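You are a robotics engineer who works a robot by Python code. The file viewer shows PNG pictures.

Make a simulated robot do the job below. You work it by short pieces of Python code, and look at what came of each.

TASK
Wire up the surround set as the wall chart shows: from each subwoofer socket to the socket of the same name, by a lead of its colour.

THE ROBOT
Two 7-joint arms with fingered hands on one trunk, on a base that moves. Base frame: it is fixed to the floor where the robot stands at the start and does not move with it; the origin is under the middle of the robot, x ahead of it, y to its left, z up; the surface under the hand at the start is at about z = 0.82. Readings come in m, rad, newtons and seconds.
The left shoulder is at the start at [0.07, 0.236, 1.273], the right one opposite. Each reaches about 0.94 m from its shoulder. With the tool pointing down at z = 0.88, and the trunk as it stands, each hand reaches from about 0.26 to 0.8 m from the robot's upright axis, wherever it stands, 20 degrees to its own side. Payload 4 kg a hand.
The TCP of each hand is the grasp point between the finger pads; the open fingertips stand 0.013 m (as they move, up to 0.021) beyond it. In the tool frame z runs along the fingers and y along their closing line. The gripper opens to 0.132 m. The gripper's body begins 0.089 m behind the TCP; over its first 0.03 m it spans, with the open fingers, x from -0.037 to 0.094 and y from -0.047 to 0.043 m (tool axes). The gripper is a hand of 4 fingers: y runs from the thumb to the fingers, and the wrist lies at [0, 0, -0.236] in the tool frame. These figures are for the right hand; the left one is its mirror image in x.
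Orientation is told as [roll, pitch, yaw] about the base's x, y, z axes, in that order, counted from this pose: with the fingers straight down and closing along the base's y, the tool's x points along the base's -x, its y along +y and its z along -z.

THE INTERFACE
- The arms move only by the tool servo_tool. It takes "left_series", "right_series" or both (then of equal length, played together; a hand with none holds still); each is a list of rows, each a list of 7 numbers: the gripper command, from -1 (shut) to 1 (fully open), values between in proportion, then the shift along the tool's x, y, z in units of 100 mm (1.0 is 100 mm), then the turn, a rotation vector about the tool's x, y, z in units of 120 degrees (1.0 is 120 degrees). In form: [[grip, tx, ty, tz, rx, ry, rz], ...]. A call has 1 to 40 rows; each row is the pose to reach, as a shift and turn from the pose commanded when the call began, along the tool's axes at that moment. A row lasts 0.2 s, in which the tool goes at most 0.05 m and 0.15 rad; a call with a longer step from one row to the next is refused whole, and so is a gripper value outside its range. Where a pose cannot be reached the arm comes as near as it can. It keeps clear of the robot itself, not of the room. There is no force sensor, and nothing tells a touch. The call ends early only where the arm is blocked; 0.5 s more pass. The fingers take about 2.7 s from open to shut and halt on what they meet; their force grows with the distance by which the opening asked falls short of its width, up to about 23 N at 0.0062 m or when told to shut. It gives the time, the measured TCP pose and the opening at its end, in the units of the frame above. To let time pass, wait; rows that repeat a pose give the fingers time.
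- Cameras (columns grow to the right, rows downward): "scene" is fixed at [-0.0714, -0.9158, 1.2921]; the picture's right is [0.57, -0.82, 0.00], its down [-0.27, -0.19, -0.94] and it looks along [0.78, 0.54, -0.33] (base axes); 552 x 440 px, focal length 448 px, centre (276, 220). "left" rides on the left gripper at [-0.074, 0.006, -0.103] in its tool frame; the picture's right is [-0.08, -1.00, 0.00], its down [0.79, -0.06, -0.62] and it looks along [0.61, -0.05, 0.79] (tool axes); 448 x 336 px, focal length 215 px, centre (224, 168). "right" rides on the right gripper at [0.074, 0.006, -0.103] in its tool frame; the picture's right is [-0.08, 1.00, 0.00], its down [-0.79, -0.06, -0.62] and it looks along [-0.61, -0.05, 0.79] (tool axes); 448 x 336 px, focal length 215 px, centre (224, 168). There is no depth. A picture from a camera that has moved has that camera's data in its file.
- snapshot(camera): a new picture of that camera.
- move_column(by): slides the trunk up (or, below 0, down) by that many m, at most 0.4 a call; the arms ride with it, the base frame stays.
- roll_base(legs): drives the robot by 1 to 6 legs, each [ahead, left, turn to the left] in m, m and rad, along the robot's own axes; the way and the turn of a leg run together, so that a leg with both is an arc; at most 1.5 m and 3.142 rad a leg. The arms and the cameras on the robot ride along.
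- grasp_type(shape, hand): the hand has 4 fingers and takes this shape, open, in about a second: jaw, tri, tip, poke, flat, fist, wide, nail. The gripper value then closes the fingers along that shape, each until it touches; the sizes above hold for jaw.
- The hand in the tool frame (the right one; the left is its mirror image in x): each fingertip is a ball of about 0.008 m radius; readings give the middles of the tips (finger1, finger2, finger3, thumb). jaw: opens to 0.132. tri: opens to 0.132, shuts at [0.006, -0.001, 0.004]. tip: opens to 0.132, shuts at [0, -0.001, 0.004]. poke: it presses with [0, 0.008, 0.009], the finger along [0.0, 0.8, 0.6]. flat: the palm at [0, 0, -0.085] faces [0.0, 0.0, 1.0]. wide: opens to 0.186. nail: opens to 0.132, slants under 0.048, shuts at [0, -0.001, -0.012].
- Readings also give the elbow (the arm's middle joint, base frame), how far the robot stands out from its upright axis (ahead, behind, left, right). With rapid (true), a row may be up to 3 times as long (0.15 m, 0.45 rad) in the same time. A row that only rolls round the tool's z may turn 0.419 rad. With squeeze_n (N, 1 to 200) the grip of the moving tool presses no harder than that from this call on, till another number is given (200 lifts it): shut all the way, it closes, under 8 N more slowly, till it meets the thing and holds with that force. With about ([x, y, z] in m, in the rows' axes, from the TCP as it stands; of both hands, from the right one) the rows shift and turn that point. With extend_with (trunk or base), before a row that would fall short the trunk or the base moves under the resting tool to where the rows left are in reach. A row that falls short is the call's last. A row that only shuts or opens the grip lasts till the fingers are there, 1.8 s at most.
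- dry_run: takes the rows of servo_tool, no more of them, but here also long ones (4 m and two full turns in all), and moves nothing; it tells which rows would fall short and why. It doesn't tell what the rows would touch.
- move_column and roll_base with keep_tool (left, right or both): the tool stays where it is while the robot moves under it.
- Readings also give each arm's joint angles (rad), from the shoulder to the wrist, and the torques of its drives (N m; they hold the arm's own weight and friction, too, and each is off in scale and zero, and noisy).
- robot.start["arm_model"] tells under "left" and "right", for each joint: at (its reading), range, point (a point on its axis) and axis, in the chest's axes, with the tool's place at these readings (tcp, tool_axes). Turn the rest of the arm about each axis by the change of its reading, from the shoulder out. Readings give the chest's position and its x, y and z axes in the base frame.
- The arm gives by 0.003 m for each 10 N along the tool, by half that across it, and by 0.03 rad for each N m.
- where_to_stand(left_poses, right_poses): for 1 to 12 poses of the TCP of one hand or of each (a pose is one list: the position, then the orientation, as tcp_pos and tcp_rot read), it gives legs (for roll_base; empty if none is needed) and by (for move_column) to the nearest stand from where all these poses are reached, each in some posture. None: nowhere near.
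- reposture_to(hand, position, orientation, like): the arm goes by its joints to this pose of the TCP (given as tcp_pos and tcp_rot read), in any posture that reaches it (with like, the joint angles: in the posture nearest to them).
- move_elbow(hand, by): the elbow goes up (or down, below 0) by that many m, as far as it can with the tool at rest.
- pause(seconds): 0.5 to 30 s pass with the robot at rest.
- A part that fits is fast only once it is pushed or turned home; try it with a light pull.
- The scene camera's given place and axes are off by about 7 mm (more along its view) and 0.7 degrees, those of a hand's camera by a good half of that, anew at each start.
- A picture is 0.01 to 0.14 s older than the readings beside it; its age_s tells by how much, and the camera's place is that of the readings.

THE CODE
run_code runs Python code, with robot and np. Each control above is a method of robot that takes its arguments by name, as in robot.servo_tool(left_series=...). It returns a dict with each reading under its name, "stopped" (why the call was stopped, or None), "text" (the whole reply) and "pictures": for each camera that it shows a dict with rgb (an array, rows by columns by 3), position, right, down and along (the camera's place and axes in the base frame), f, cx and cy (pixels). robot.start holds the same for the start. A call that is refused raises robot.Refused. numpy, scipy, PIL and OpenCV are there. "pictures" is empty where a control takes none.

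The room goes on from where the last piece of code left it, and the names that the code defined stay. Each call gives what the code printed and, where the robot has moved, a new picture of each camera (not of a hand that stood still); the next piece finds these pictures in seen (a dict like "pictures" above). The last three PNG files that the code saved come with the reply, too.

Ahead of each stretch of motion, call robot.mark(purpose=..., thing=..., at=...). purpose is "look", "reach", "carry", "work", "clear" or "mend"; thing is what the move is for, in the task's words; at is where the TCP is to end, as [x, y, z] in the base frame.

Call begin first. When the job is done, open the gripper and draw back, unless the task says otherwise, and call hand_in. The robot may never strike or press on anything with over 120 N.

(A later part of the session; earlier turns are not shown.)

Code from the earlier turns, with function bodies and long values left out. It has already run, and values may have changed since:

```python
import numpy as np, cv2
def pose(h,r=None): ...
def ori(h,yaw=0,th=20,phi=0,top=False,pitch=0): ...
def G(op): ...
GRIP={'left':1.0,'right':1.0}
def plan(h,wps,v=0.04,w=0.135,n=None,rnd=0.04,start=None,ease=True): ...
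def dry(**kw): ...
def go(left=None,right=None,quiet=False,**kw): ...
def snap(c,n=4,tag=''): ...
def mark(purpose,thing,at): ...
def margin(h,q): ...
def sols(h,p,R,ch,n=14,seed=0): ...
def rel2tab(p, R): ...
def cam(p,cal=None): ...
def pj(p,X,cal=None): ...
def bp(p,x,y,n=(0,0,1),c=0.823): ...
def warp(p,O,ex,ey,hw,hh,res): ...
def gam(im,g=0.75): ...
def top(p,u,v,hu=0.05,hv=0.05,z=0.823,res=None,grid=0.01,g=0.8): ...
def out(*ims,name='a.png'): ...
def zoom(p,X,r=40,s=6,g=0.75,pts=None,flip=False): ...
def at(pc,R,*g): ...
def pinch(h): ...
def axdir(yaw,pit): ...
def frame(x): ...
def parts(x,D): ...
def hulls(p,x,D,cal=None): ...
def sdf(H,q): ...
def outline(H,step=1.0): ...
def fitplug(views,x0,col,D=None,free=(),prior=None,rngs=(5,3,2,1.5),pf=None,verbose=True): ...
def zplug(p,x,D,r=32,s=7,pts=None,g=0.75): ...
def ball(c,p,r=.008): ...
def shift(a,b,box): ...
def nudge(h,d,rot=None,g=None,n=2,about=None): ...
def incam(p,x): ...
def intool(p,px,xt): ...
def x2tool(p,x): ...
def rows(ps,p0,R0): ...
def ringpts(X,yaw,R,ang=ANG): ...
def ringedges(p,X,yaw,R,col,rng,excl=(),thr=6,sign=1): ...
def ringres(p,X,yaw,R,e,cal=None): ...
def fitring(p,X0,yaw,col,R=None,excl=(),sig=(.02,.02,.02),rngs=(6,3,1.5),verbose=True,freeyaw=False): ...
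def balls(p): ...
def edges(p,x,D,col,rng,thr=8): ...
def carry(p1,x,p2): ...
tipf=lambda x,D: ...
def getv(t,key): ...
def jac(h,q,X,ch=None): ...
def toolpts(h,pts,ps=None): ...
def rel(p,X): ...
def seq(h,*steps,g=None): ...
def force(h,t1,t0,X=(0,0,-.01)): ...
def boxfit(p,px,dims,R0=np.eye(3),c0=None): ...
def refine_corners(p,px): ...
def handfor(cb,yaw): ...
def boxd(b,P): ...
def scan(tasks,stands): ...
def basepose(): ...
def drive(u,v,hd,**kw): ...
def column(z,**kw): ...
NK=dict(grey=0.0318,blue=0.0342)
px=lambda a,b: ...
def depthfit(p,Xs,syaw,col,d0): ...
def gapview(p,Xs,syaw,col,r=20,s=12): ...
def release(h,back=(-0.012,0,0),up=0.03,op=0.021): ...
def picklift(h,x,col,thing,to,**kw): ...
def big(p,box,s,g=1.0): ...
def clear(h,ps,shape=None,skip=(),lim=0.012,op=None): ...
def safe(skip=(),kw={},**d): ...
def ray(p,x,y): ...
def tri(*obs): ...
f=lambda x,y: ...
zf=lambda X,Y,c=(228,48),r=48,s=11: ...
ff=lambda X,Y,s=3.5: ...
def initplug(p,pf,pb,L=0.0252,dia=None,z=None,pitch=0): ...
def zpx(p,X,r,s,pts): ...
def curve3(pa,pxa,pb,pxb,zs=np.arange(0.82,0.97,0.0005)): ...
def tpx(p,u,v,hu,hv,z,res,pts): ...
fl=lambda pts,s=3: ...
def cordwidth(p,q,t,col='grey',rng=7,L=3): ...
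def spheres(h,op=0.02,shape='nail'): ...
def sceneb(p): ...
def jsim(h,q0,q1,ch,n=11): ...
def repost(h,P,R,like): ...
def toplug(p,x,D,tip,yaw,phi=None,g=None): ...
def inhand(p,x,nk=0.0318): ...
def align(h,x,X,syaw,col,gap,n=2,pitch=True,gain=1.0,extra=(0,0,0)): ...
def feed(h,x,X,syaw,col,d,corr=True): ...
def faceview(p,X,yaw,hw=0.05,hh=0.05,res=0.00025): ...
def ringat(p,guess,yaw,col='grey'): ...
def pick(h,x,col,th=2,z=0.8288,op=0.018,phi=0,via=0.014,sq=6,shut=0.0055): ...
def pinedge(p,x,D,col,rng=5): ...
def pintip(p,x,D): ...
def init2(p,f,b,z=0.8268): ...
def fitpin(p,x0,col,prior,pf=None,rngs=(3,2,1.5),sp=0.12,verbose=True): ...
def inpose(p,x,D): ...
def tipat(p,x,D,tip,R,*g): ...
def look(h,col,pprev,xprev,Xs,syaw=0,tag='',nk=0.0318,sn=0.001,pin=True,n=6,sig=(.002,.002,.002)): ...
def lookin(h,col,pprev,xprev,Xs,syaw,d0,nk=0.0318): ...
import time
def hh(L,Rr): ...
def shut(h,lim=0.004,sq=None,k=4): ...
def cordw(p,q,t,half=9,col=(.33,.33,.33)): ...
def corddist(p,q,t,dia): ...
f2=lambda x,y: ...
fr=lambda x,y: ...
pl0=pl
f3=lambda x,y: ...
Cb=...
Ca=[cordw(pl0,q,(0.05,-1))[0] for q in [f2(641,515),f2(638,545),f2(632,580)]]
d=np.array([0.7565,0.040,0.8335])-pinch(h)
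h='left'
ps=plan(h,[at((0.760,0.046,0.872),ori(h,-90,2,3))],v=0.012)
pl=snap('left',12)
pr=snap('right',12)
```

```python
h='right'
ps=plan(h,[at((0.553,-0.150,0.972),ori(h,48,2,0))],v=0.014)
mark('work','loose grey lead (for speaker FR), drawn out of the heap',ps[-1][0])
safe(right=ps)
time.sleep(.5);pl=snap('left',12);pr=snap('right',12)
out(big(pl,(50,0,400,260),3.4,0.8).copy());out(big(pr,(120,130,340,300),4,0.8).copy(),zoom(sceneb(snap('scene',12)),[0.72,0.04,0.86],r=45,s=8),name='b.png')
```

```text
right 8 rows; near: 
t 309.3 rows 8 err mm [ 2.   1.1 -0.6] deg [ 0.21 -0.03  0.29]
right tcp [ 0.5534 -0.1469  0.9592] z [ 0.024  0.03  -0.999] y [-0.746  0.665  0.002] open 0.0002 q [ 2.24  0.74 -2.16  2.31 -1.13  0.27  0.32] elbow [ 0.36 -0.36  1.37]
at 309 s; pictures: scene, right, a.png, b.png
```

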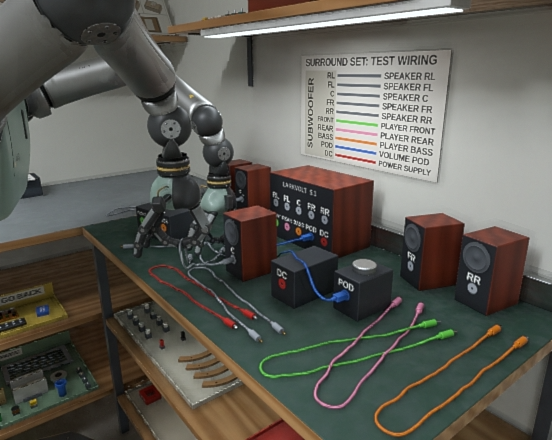

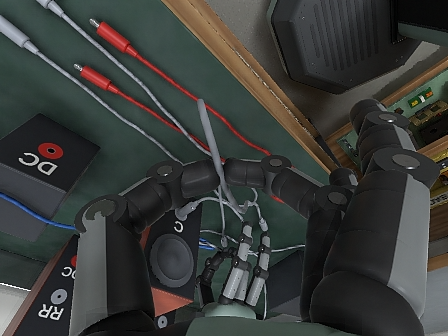

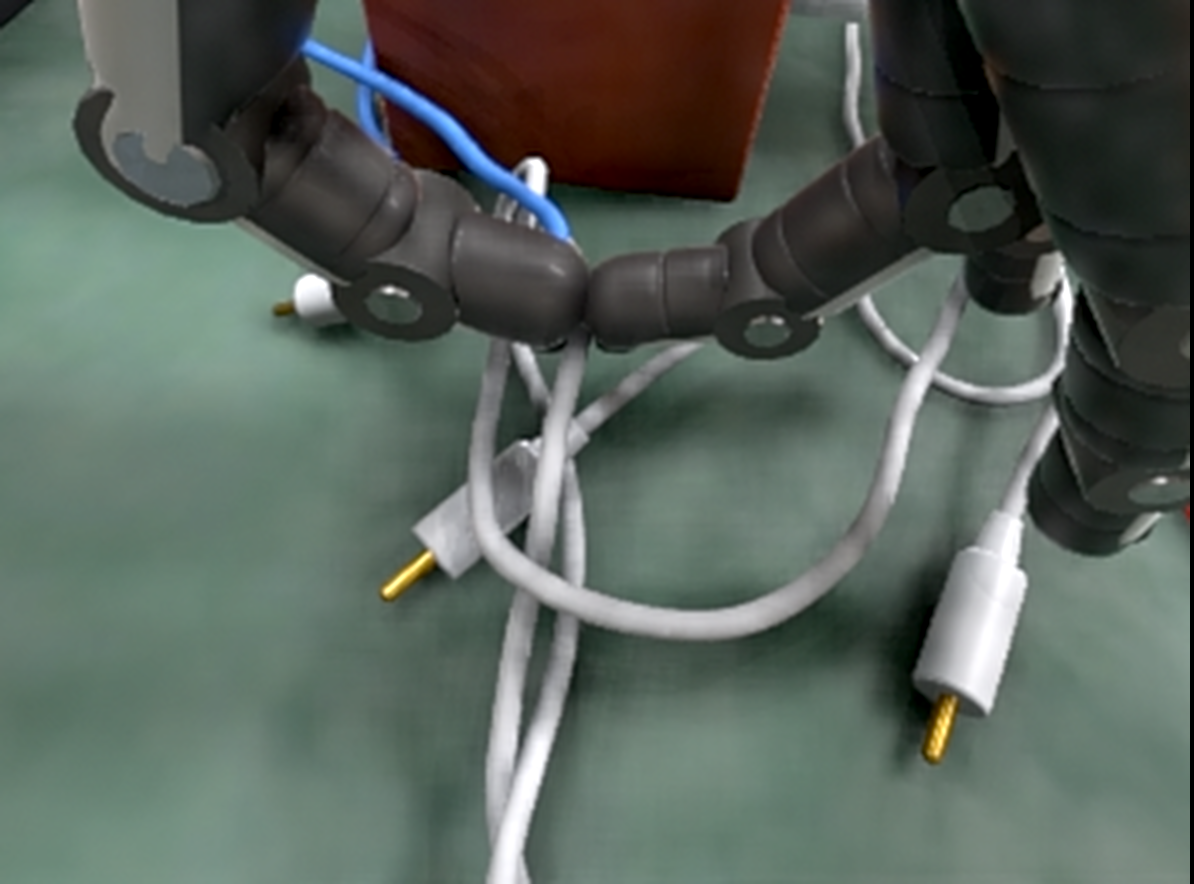

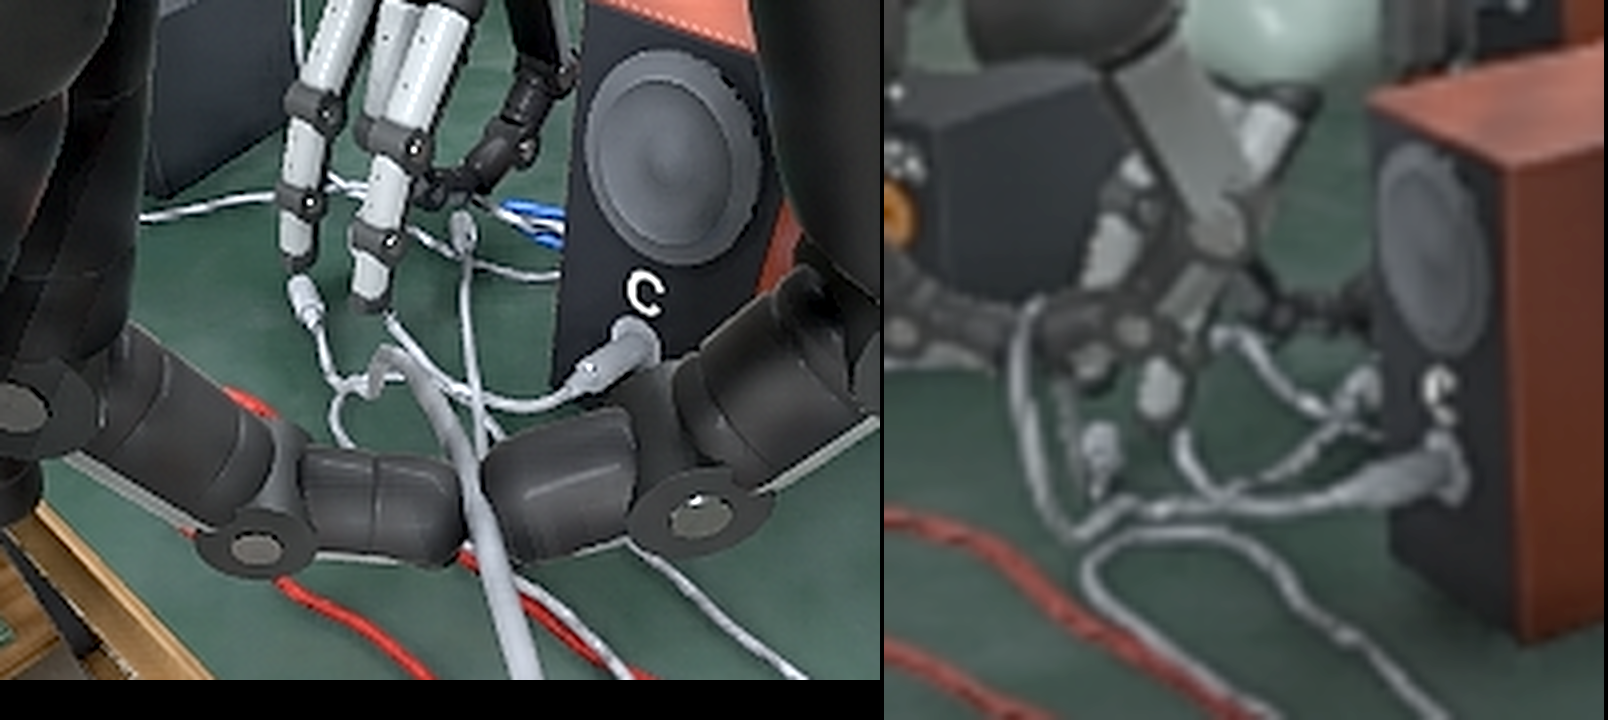

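```python
h='right'
ps=plan(h,[at((0.545,-0.195,0.992),ori(h,50,2,0))],v=0.012)
mark('work','loose grey lead (for speaker FR), drawn out of the heap',ps[-1][0])
safe(right=ps)
time.sleep(.5);pl=snap('left',12);pr=snap('right',12)
out(big(pl,(50,0,400,260),3.4,0.8).copy());out(big(pr,(120,130,340,300),4,0.8).copy(),zoom(sceneb(snap('scene',12)),[0.72,0.04,0.86],r=45,s=8),name='b.png')
```

```text
right 6 rows; near: 
t 310.8 rows 6 err mm [-1.9  0.7  0.3] deg [ 0.21 -0.03 -0.34]
right tcp [ 0.5414 -0.1924  0.9801] z [ 0.023  0.03  -0.999] y [-0.762  0.647  0.002] open 0.0002 q [ 2.32  0.88 -2.2   2.3  -1.22  0.32  0.15] elbow [ 0.32 -0.38  1.36]
at 311 s; pictures: scene, right, a.png, b.png
```

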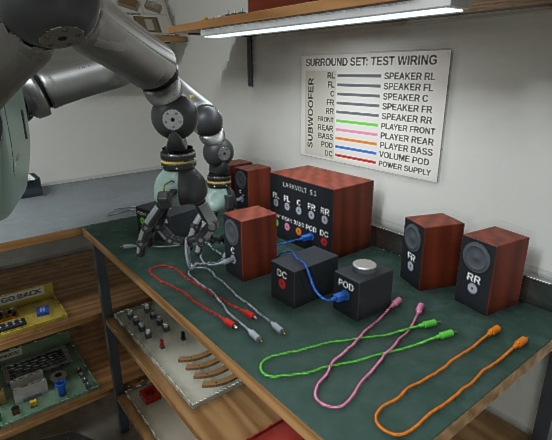

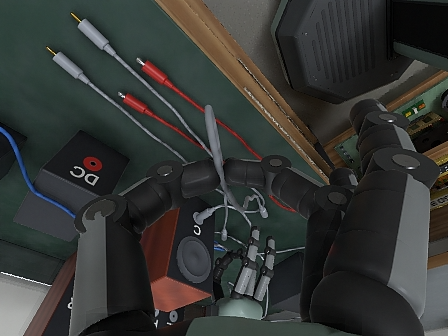

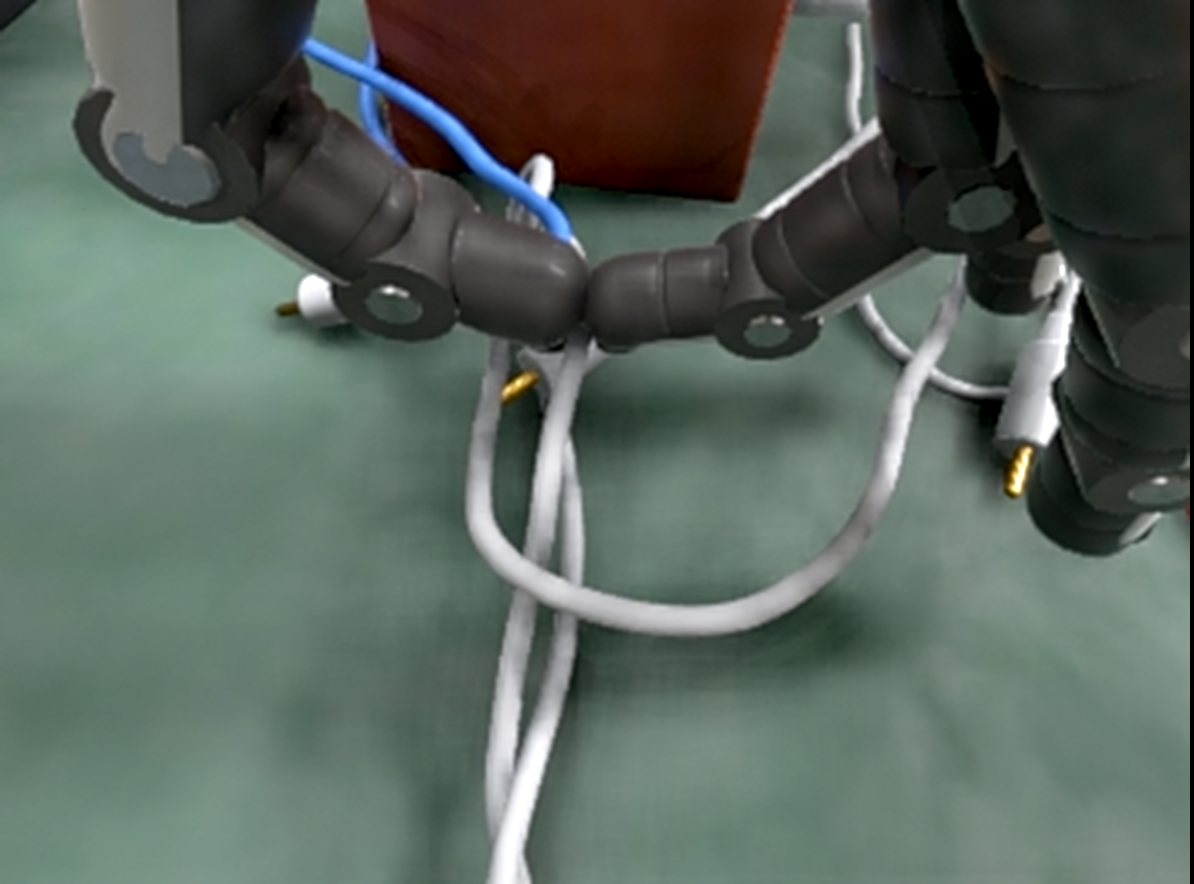

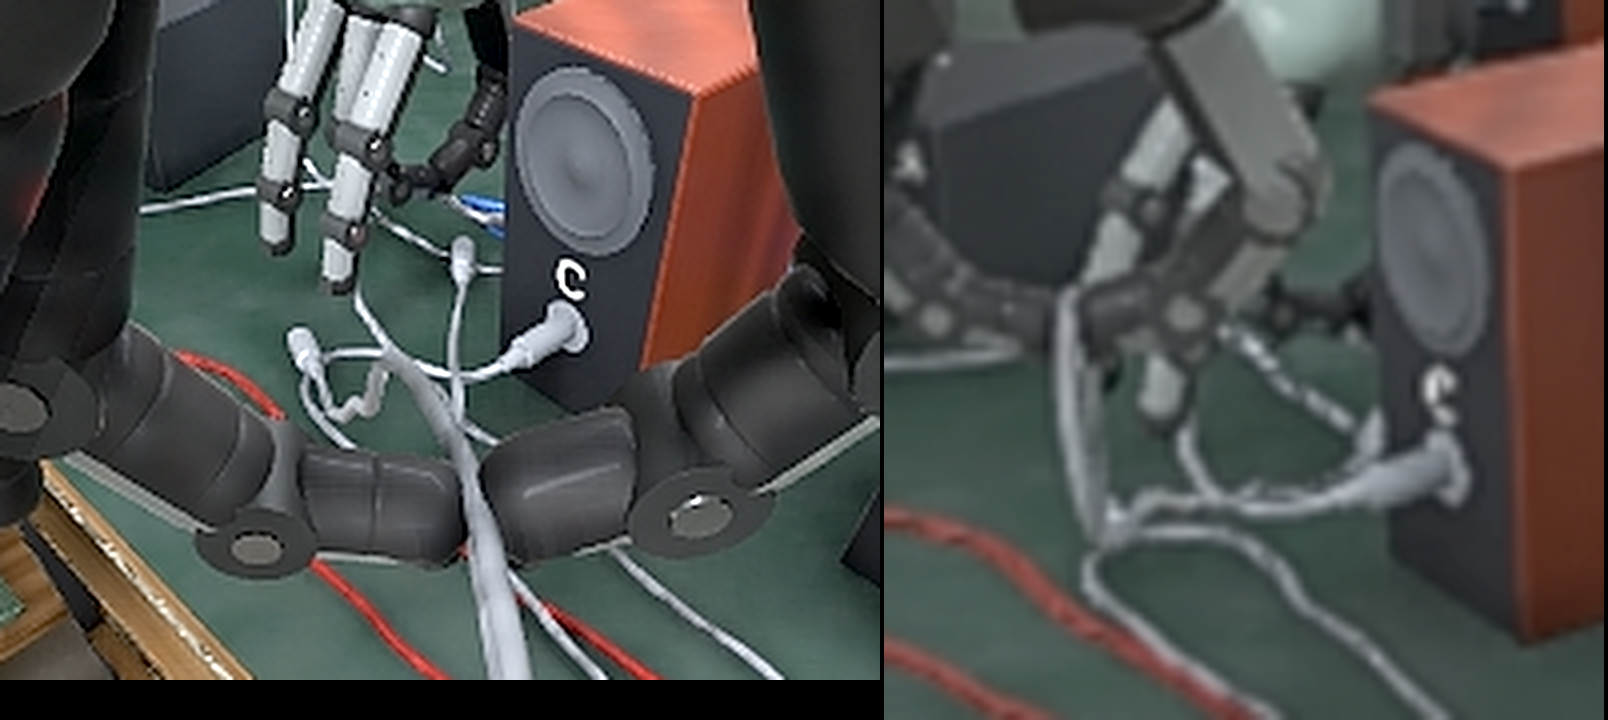

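```python
sb=sceneb(snap('scene',16));pr=snap('right',12)
out(top(pr,0.66,-0.14,0.14,0.26,z=0.823,res=0.00045,grid=0.02))
out(top(sb,0.72,-0.22,0.22,0.46,z=0.823,res=0.0008,grid=0.04),name='b.png')
```

```text
at 311 s; pictures: a.png, b.png
```

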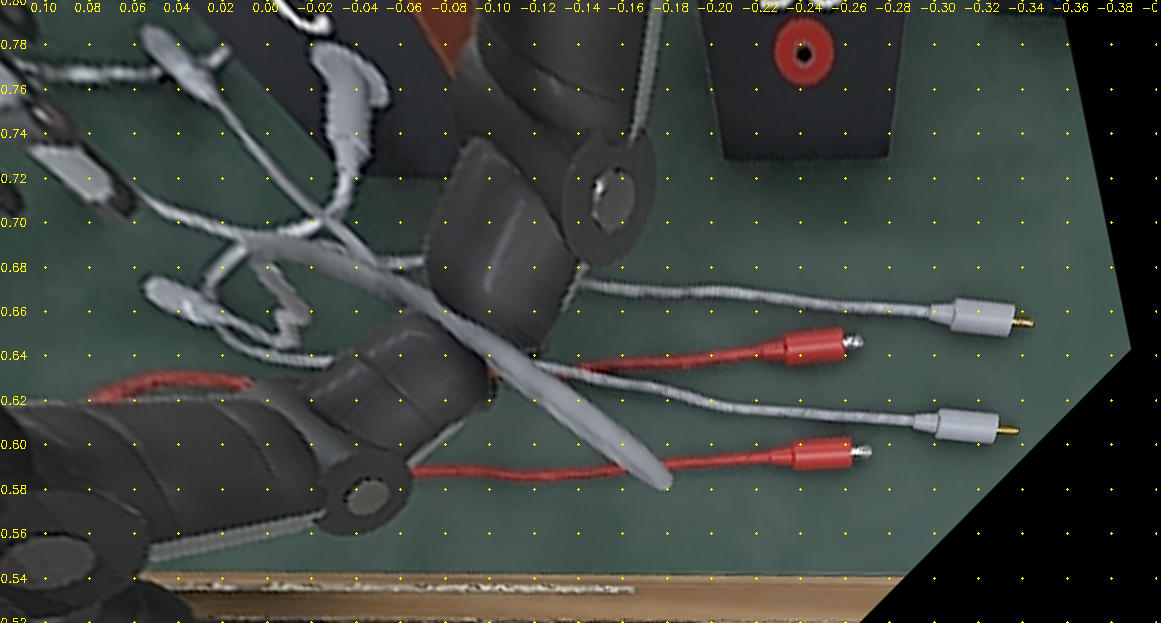

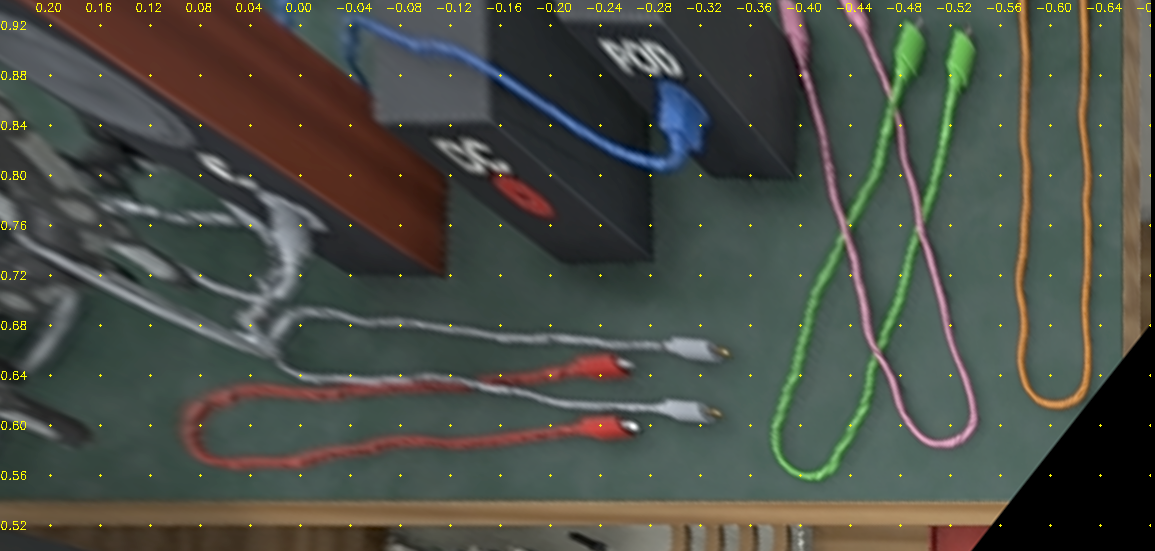

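```python
h='right'
ps=plan(h,[at((0.555,-0.185,1.07),ori(h,55,2,0)),at((0.578,-0.085,1.195),ori(h,65,2,0))],v=0.024,rnd=0.05)
hh([pose('left')],ps)
mark('carry','loose grey lead (for speaker FR), to the front strip',ps[-1][0])
safe(right=ps)
time.sleep(.8);pl=snap('left',8);pr=snap('right',12)
out(big(pr,(60,40,400,300),3,0.8).copy());out(big(pl,(0,0,400,260),2,0.8).copy(),zoom(sceneb(snap('scene',12)),[0.64,-0.04,0.95],r=90,s=4),name='b.png')
```

```text
hands apart 0.192 at row 11 (wrist-thumb)
right 12 rows; near: 
t 313.9 rows 12 err mm [ 0.8  1.8 -1. ] deg [-0.28  0.07  0.01]
right tcp [ 0.5767 -0.0818  1.1818] z [ 0.014  0.027 -1.   ] y [-0.906  0.422 -0.001] open 0.0002 q [ 2.63  0.52 -1.96  2.01 -1.31  0.88 -0.01] elbow [ 0.33 -0.27  1.48]
at 327 s; pictures: scene, right, a.png, b.png
```

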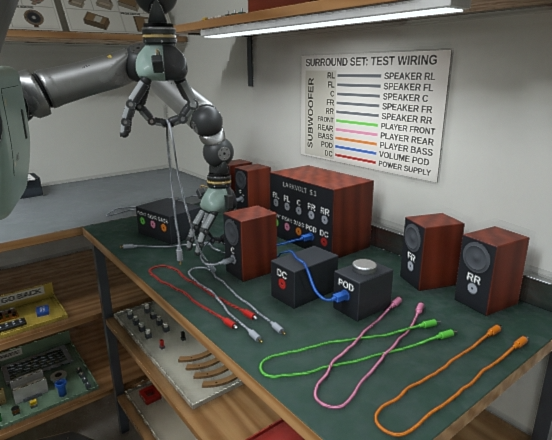

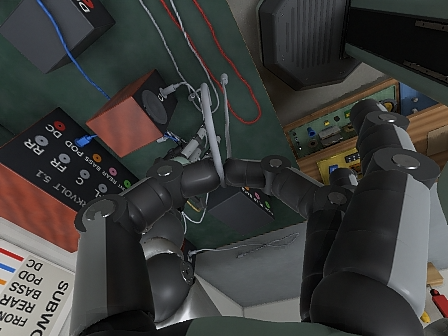

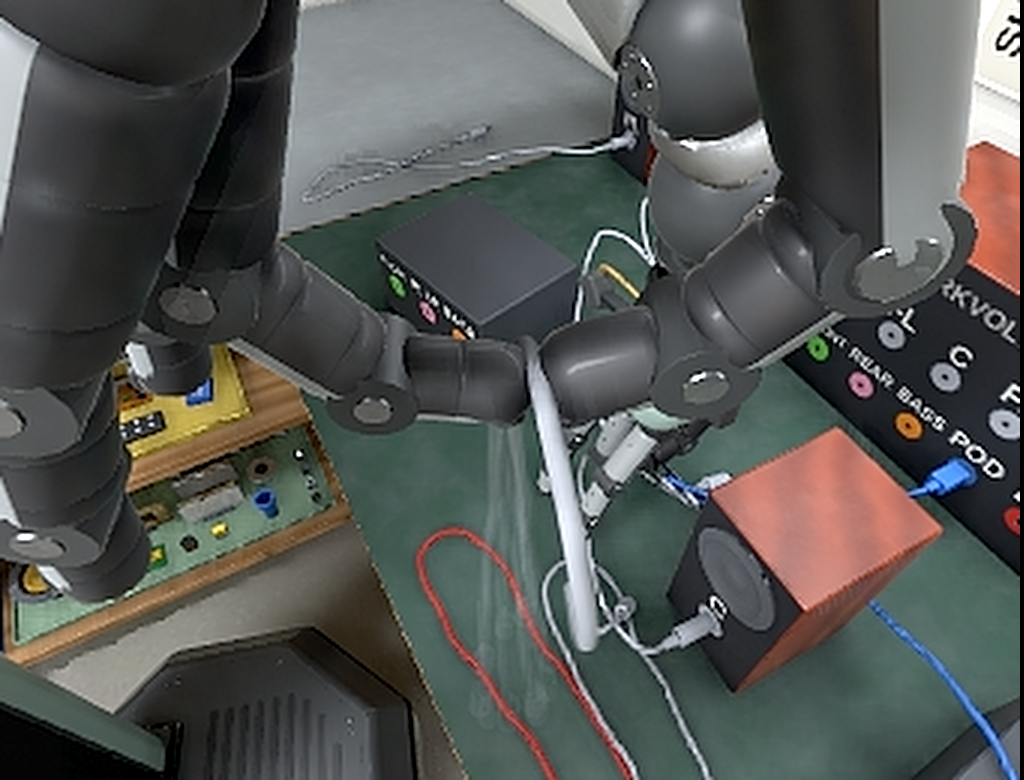

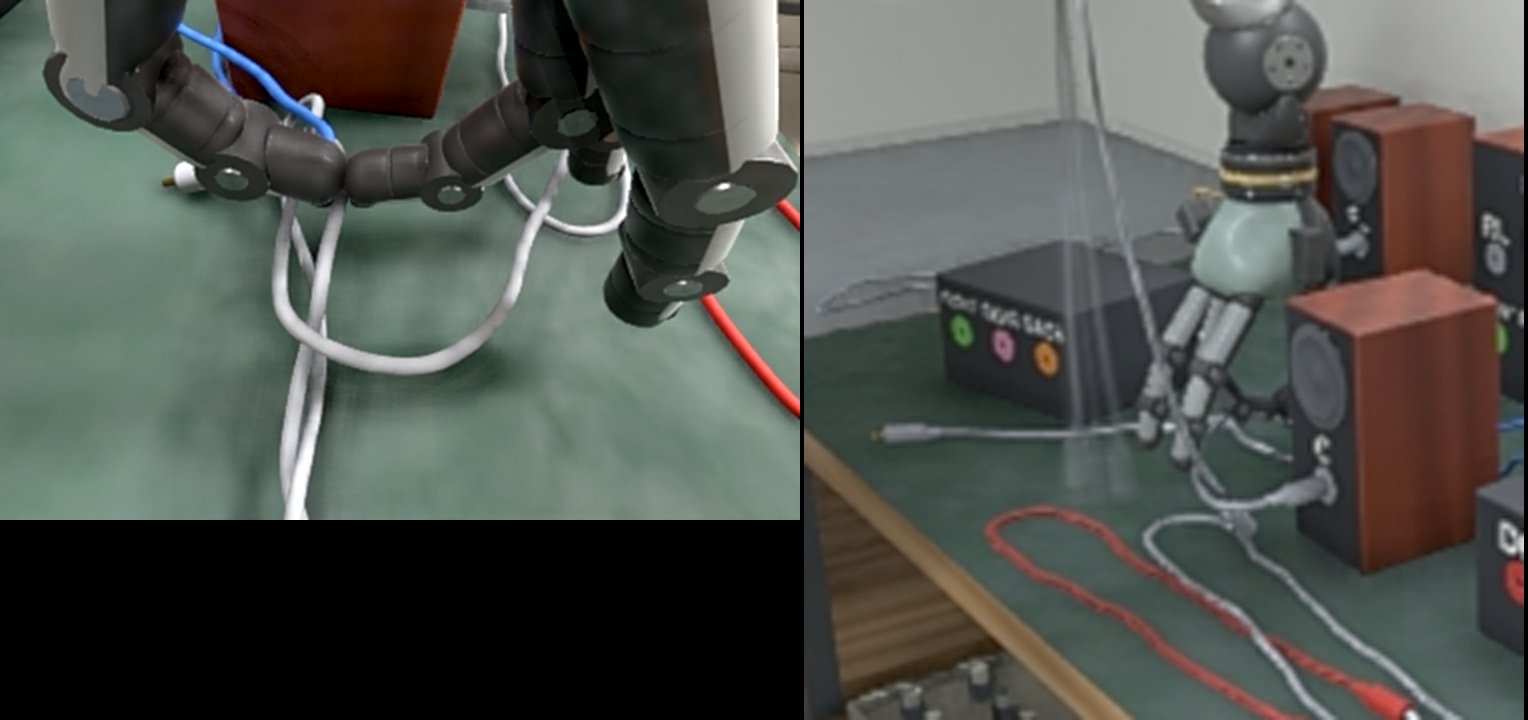

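```python
s1=dict(seen['scene']);s1['cam']='scene';s1=sceneb(s1);r1=dict(seen['right']);r1['cam']='right'
out(zoom(s1,[0.62,-0.04,0.88],r=40,s=10),big(r1,(170,50,260,150),8,0.8).copy())
print(pj(s1,[[0.585,-0.06,z] for z in(0.82,0.86,0.9,0.94)]),pj(s1,[0.62,-0.04,0.88]))
```

```text
[[179.1102 290.4804]
 [177.8194 274.2541]
 [176.4938 257.5901]
 [175.1319 240.4704]] [187.226  259.0559]
at 327 s; pictures: a.png
```

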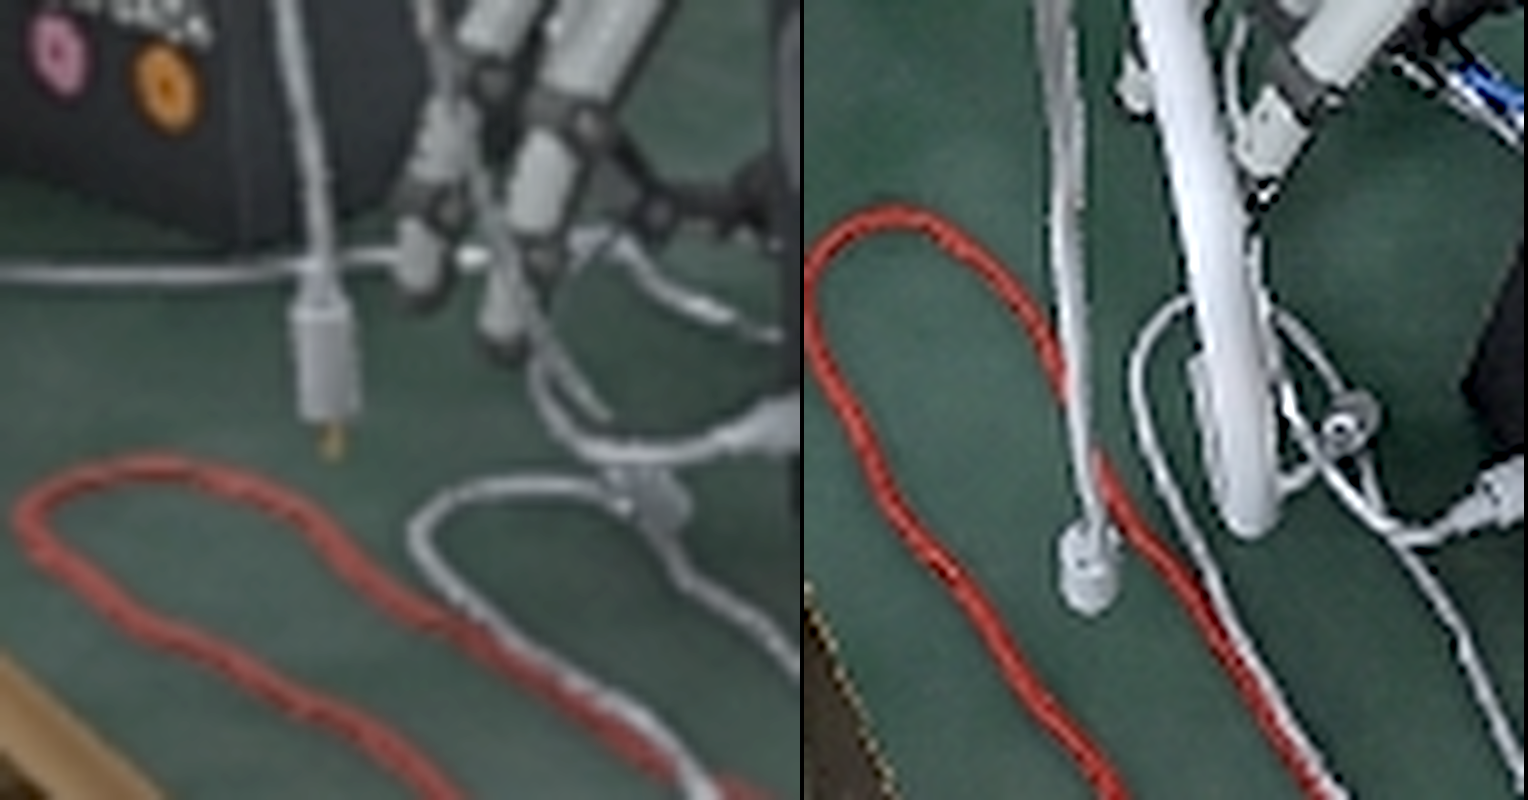

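```python
h='left'
ps=plan(h,[at((0.765,0.072,0.866),ori(h,-80,2,5)),at((0.766,0.074,0.842),ori(h,-76,2,7))],v=0.011,rnd=0.015)
mark('carry','grey lead of speaker FL, laid back on the bench',ps[-1][0])
safe(left=ps)
pl=snap('left',2);pr=snap('right',2)
out(big(pl,(50,0,448,300),3,0.8).copy());out(top(pr,0.74,0.04,0.14,0.16,z=0.826,res=0.0004,grid=0.02),name='b.png')
```

```text
left 6 rows; near: bench-spare 6mm@5, bench-tip 12mm@5
t 329.1 rows 6 err mm [ 0.2 -0.  -1.2] deg [-0.13 -0.05  0.13]
left tcp [0.7625 0.0726 0.829 ] z [-0.109 -0.066 -0.992] y [-0.963 -0.242  0.122] open 0.0 q [ 1.82  0.3  -2.2   1.57 -0.95  0.34  0.28] elbow [0.7  0.33 1.28]
at 331 s; pictures: scene, left, a.png, b.png
```

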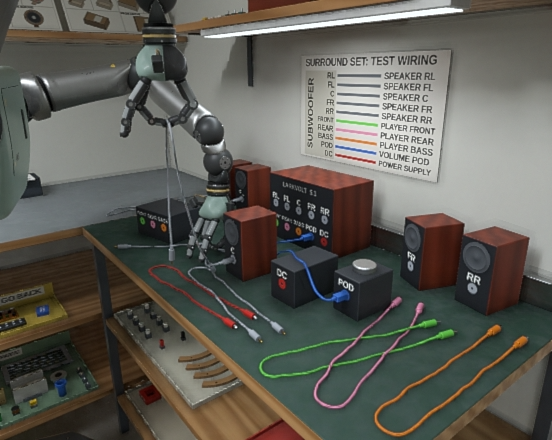

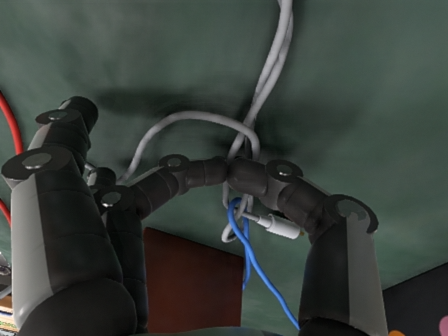

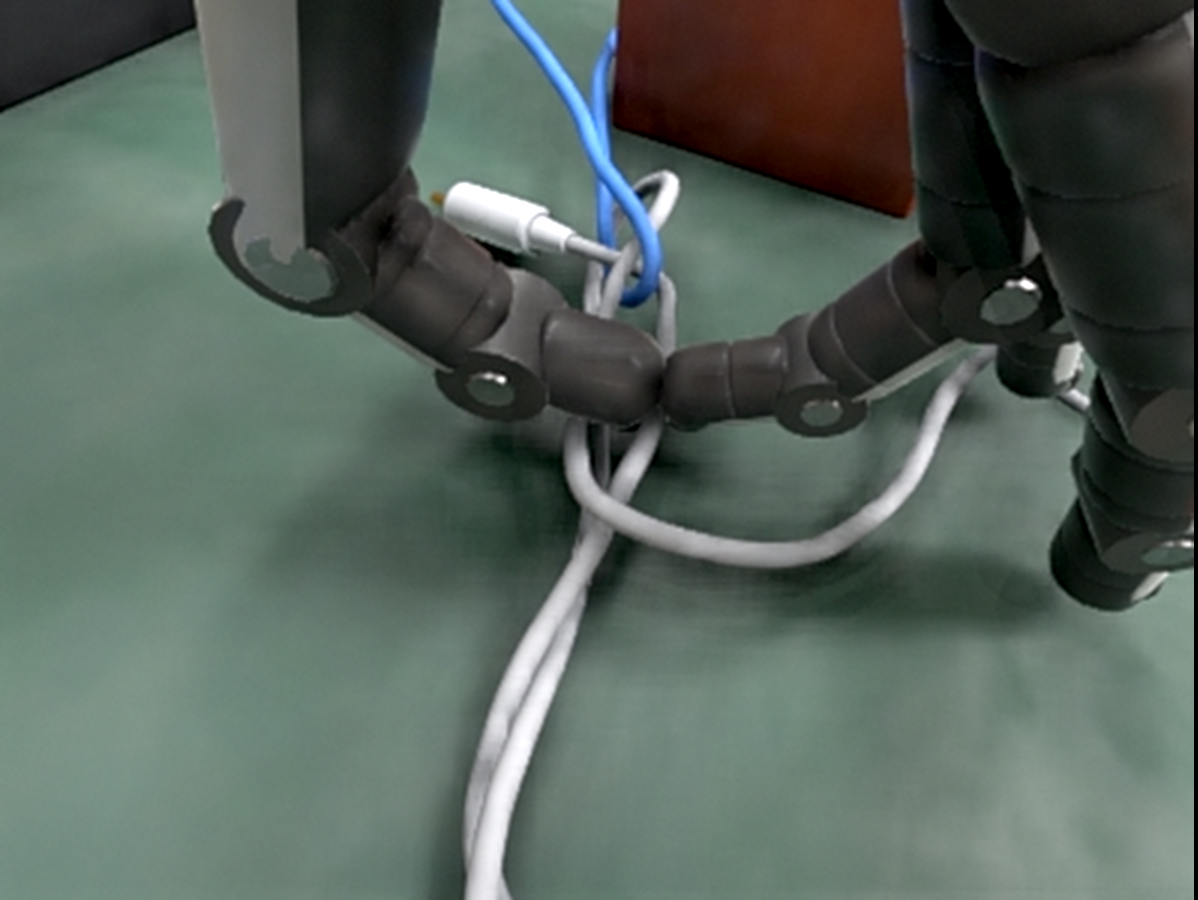

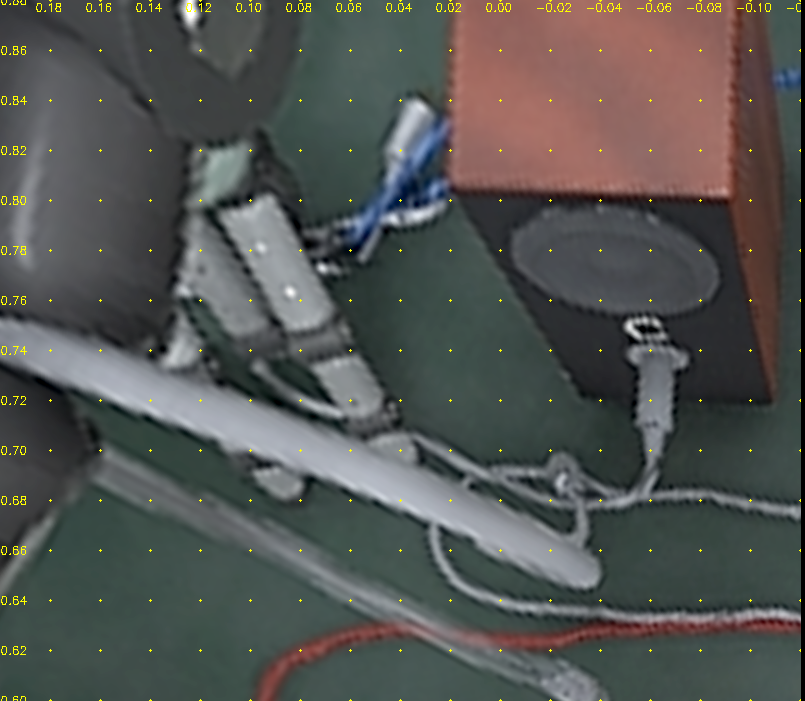

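```python
print(bp(sceneb(snap('scene',1)),123,246.5,c=0.8265))
h='left';P,R=pose(h);pc=pinch(h)
L=[(P,R,G(0.014))]+plan(h,[at(pc+[-0.002,0.004,0.045],ori(h,-74,2,6),G(0.014)),at((0.68,0.15,0.92),ori(h,-45,2,0),G(0.018)),at((0.60,0.215,0.872),ori(h,-25,2,0),G(0.018))],v=0.022,w=0.1,rnd=0.04)
L=[(p,R_,max(g,G(0.014))) for p,R_,g in L]
h='right'
Rr=plan(h,[at((0.70,-0.005,1.212),ori(h,45,2,0)),at((0.70,-0.005,1.268),ori(h,32,2,0)),at((0.63,0.0,1.268),ori(h,12,2,0))],v=0.02,rnd=0.02)
Rr=[pose(h)+(-1.0,)]*2+Rr
hh(L,Rr);clear('left',L);clear('right',Rr);print(dry(left=L,right=Rr)[:400])
```

```text
[0.5766 0.2571 0.8265]
hands apart 0.069 at row 9 (wrist-spare)
left 15 rows; near: bench-tip 10mm@0, player-thumb 11mm@10
right 18 rows; near: 
every row is in reach
left fingertips at the last pose, as now bent (base frame): [[0.566, -0.015, 0.856], [0.63, 0.022, 0.87], [0.599, -0.047, 0.858], [0.64, 0.034, 0.872]]
right fingertips at the last pose, as now bent (base frame): [[0.585, -0.102, 1.253], [0.602, -0.176, 1.267], [0.631, -0.107, 1.254], [0.6, -0.192, 1.269]]
at 334 s; pictures: scene
```

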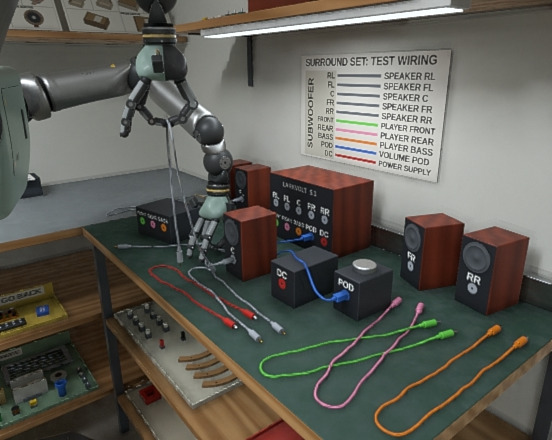

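```python
h='left'
L=[(P,R,G(0.014))]+plan(h,[at(pc+[-0.002,0.004,0.05],ori(h,-74,2,6),G(0.014)),at((0.665,0.16,0.935),ori(h,-45,2,0),G(0.018)),at((0.603,0.232,0.872),ori(h,-28,2,0),G(0.018))],v=0.024,w=0.1,rnd=0.04)
L=[(p,R_,max(g,G(0.014))) for p,R_,g in L]
Rr=[pose('right')+(-1.0,)]*3+Rr
if hh(L,Rr)>0.06:
    mark('reach','free grey plug of speaker C lead, in front of the player',L[-1][0])
    safe(left=L,right=Rr)
    pl=snap('left',2)
    out(big(pl,(0,0,448,336),2.4,0.8).copy())
```

```text
hands apart 0.104 at row 10 (wrist-spare)
left 15 rows; near: bench-tip 10mm@0
right 21 rows; near: 
t 340.2 rows 21 err mm [-0.7 -2.8 -0. ] deg [ 0.3  -0.17  0.17]
left tcp [0.6015 0.2268 0.8598] z [ 0.034 -0.011 -0.999] y [-0.467 -0.884 -0.006] open 0.0171 q [ 1.94  0.67 -2.16  2.47 -1.13 -0.13  1.53] elbow [0.69 0.46 1.3 ]
t 340.2 rows 21 err mm [-0.2 -0.7  1. ] deg [-0.21 -0.11  0.47]
right tcp [0.6297 0.0019 1.2568] z [ 0.036  0.004 -0.999] y [-0.216  0.976 -0.004] open 0.0002 q [ 2.74  0.17 -2.03  1.63 -1.3   1.1   0.83] elbow [ 0.35 -0.16  1.53]
at 341 s; pictures: scene, right, left, a.png
```

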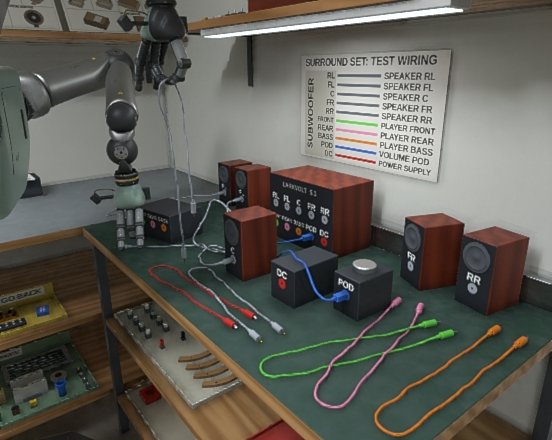

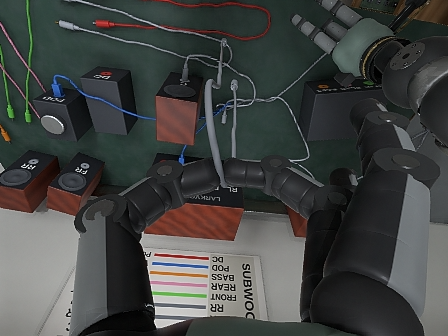

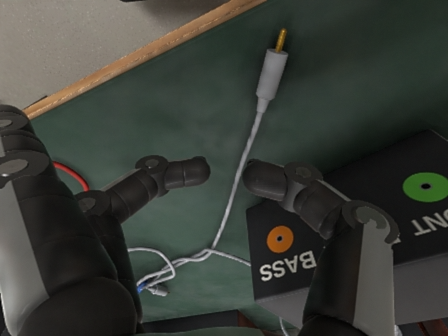

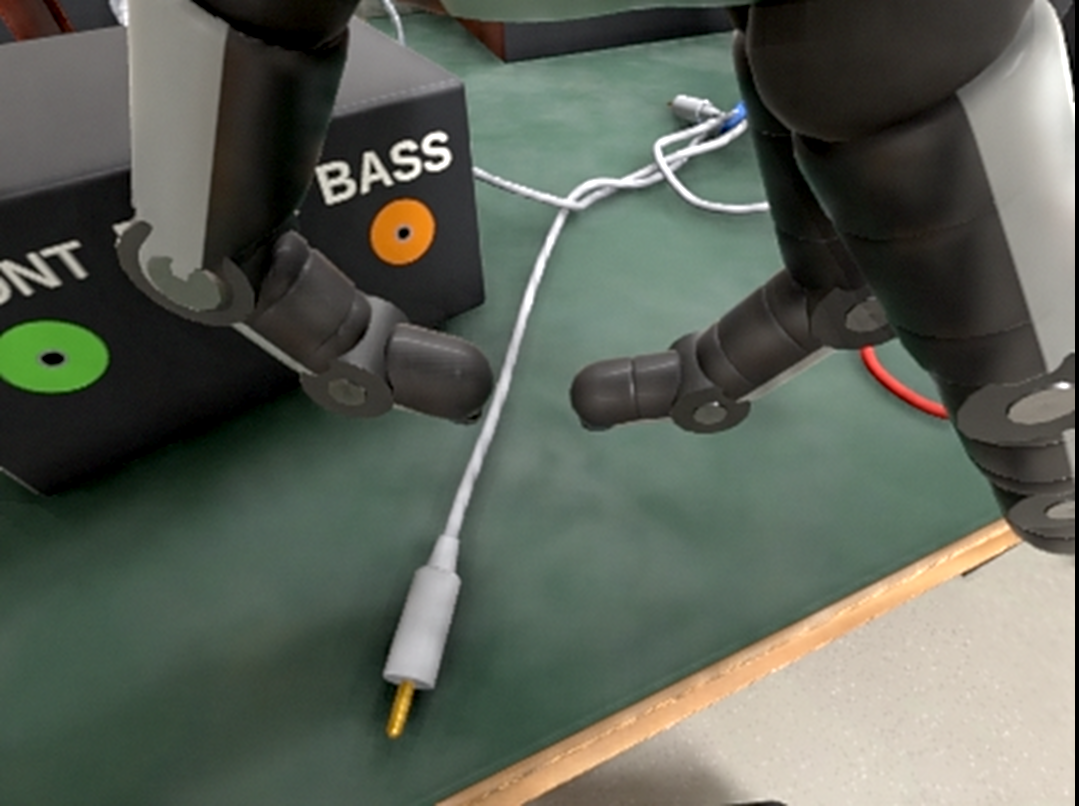

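```python
x0=init2(pl,(277,52),(265,97));xA,_=fitplug([pl],x0,'grey',prior=[.02,.02,.0005,.3,.002])
a=axdir(xA[3],0);gp=xA[:3]-a*NK['grey'];gp[2]=0.8292;Rg=ori('left',np.degrees(xA[3])-180,2,0);print(gp)
L=plan('left',[at(gp+[0,0,0.014],Rg,G(0.018)),at(gp,Rg,G(0.018))],v=0.008,rnd=0.006)
h='right'
Rr=plan(h,[at((0.628,0.0,1.222),ori(h,10,2,0)),at((0.625,-0.09,1.12),ori(h,10,2,0)),at((0.618,-0.305,0.858),ori(h,10,2,0))],v=0.026,rnd=0.03)
L=[pose('left')+(GRIP['left'],)]*max(0,len(Rr)-len(L))+L
hh(L,Rr)
mark('carry','loose grey lead (for speaker FR), laid along the front strip',Rr[-1][0])
safe(left=L,right=Rr)
time.sleep(.4);pr=snap('right',6);sb=sceneb(snap('scene',12))
out(big(pr,(0,0,448,336),2.2,0.8).copy());out(top(sb,0.68,-0.14,0.16,0.32,z=0.823,res=0.0006,grid=0.04),name='b.png')
```

```text
plug front [0.5688 0.2737 0.8261] yaw,pitch [147.4   0. ] sd mm [0.15 0.09 0.41] [0.2 0.1] n [134] mad [0.14] {}
[0.5956 0.2566 0.8292]
hands apart 0.128 at row 2 (wrist-spare)
left 22 rows; near: bench-spare -1mm@21, bench-tip 0mm@21, bench-thumb 8mm@21, bench-finger 8mm@21
right 22 rows; near: 
t 347.5 rows 22 err mm [-0.4  0.2  1.1] deg [-0.16 -0.04  0.21]
left tcp [0.5942 0.2544 0.8181] z [ 0.03  -0.022 -0.999] y [-0.536 -0.844  0.002] open 0.0171 q [ 1.79  0.78 -2.2   2.46 -1.13 -0.29  1.33] elbow [0.69 0.5  1.25]
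t 347.5 rows 22 err mm [-1.   1.9 -1.6] deg [ 0.26  0.16 -0.09]
right tcp [ 0.617  -0.3005  0.8442] z [ 0.032  0.011 -0.999] y [-0.172  0.985  0.005] open 0.0002 q [ 1.9   0.88 -2.22  1.81 -1.11  0.1   0.4 ] elbow [ 0.36 -0.39  1.27]
at 347 s; pictures: scene, right, left, a.png, b.png
```

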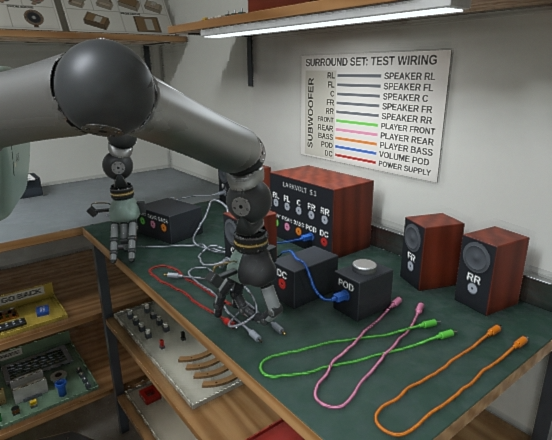

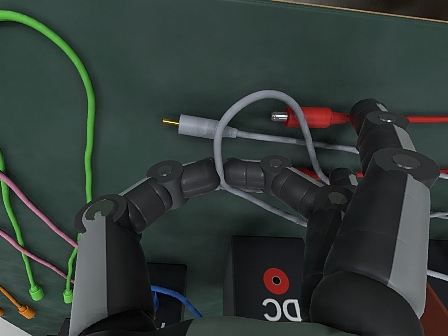

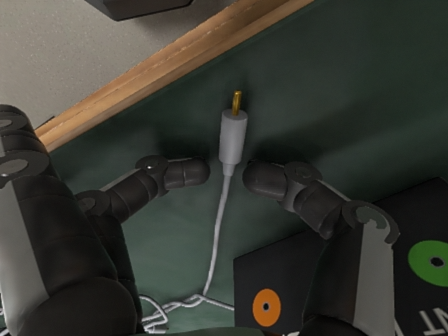

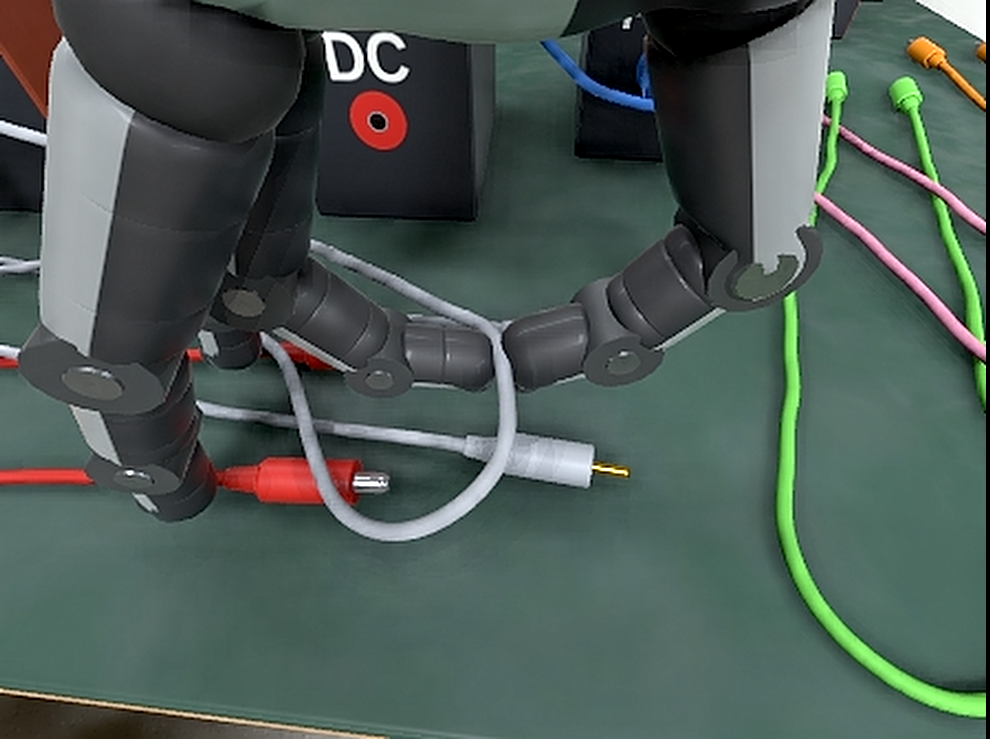

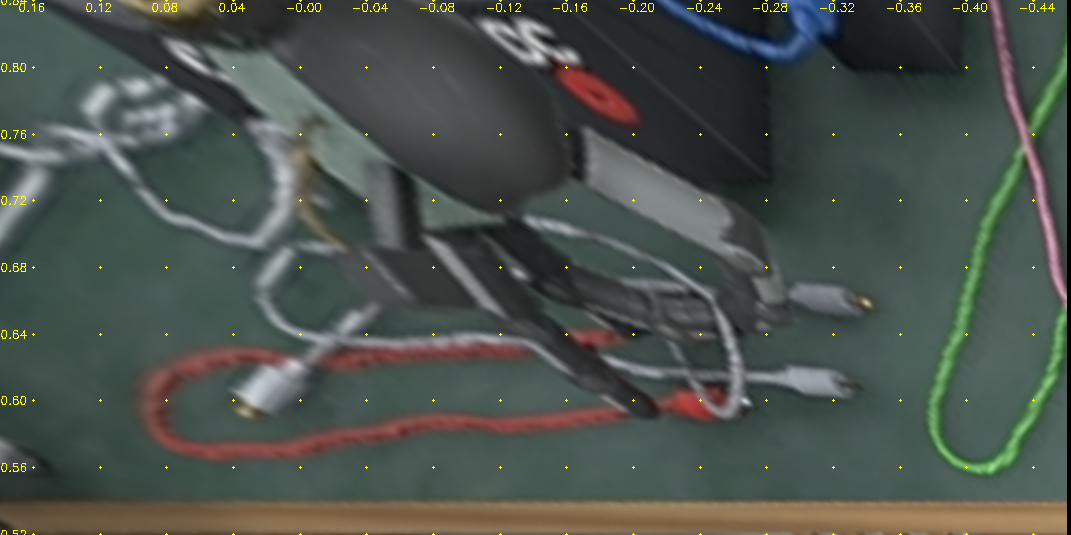

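```python
sb=sceneb(snap('scene',16));pl=snap('left',12);pr=snap('right',12)
out(zoom(sb,[0.68,-0.06,0.84],r=45,s=10));out(big(pl,(0,150,200,336),4,0.7).copy(),big(pr,(300,100,448,300),4,0.7).copy(),name='b.png')
```

```text
at 347 s; pictures: a.png, b.png
```

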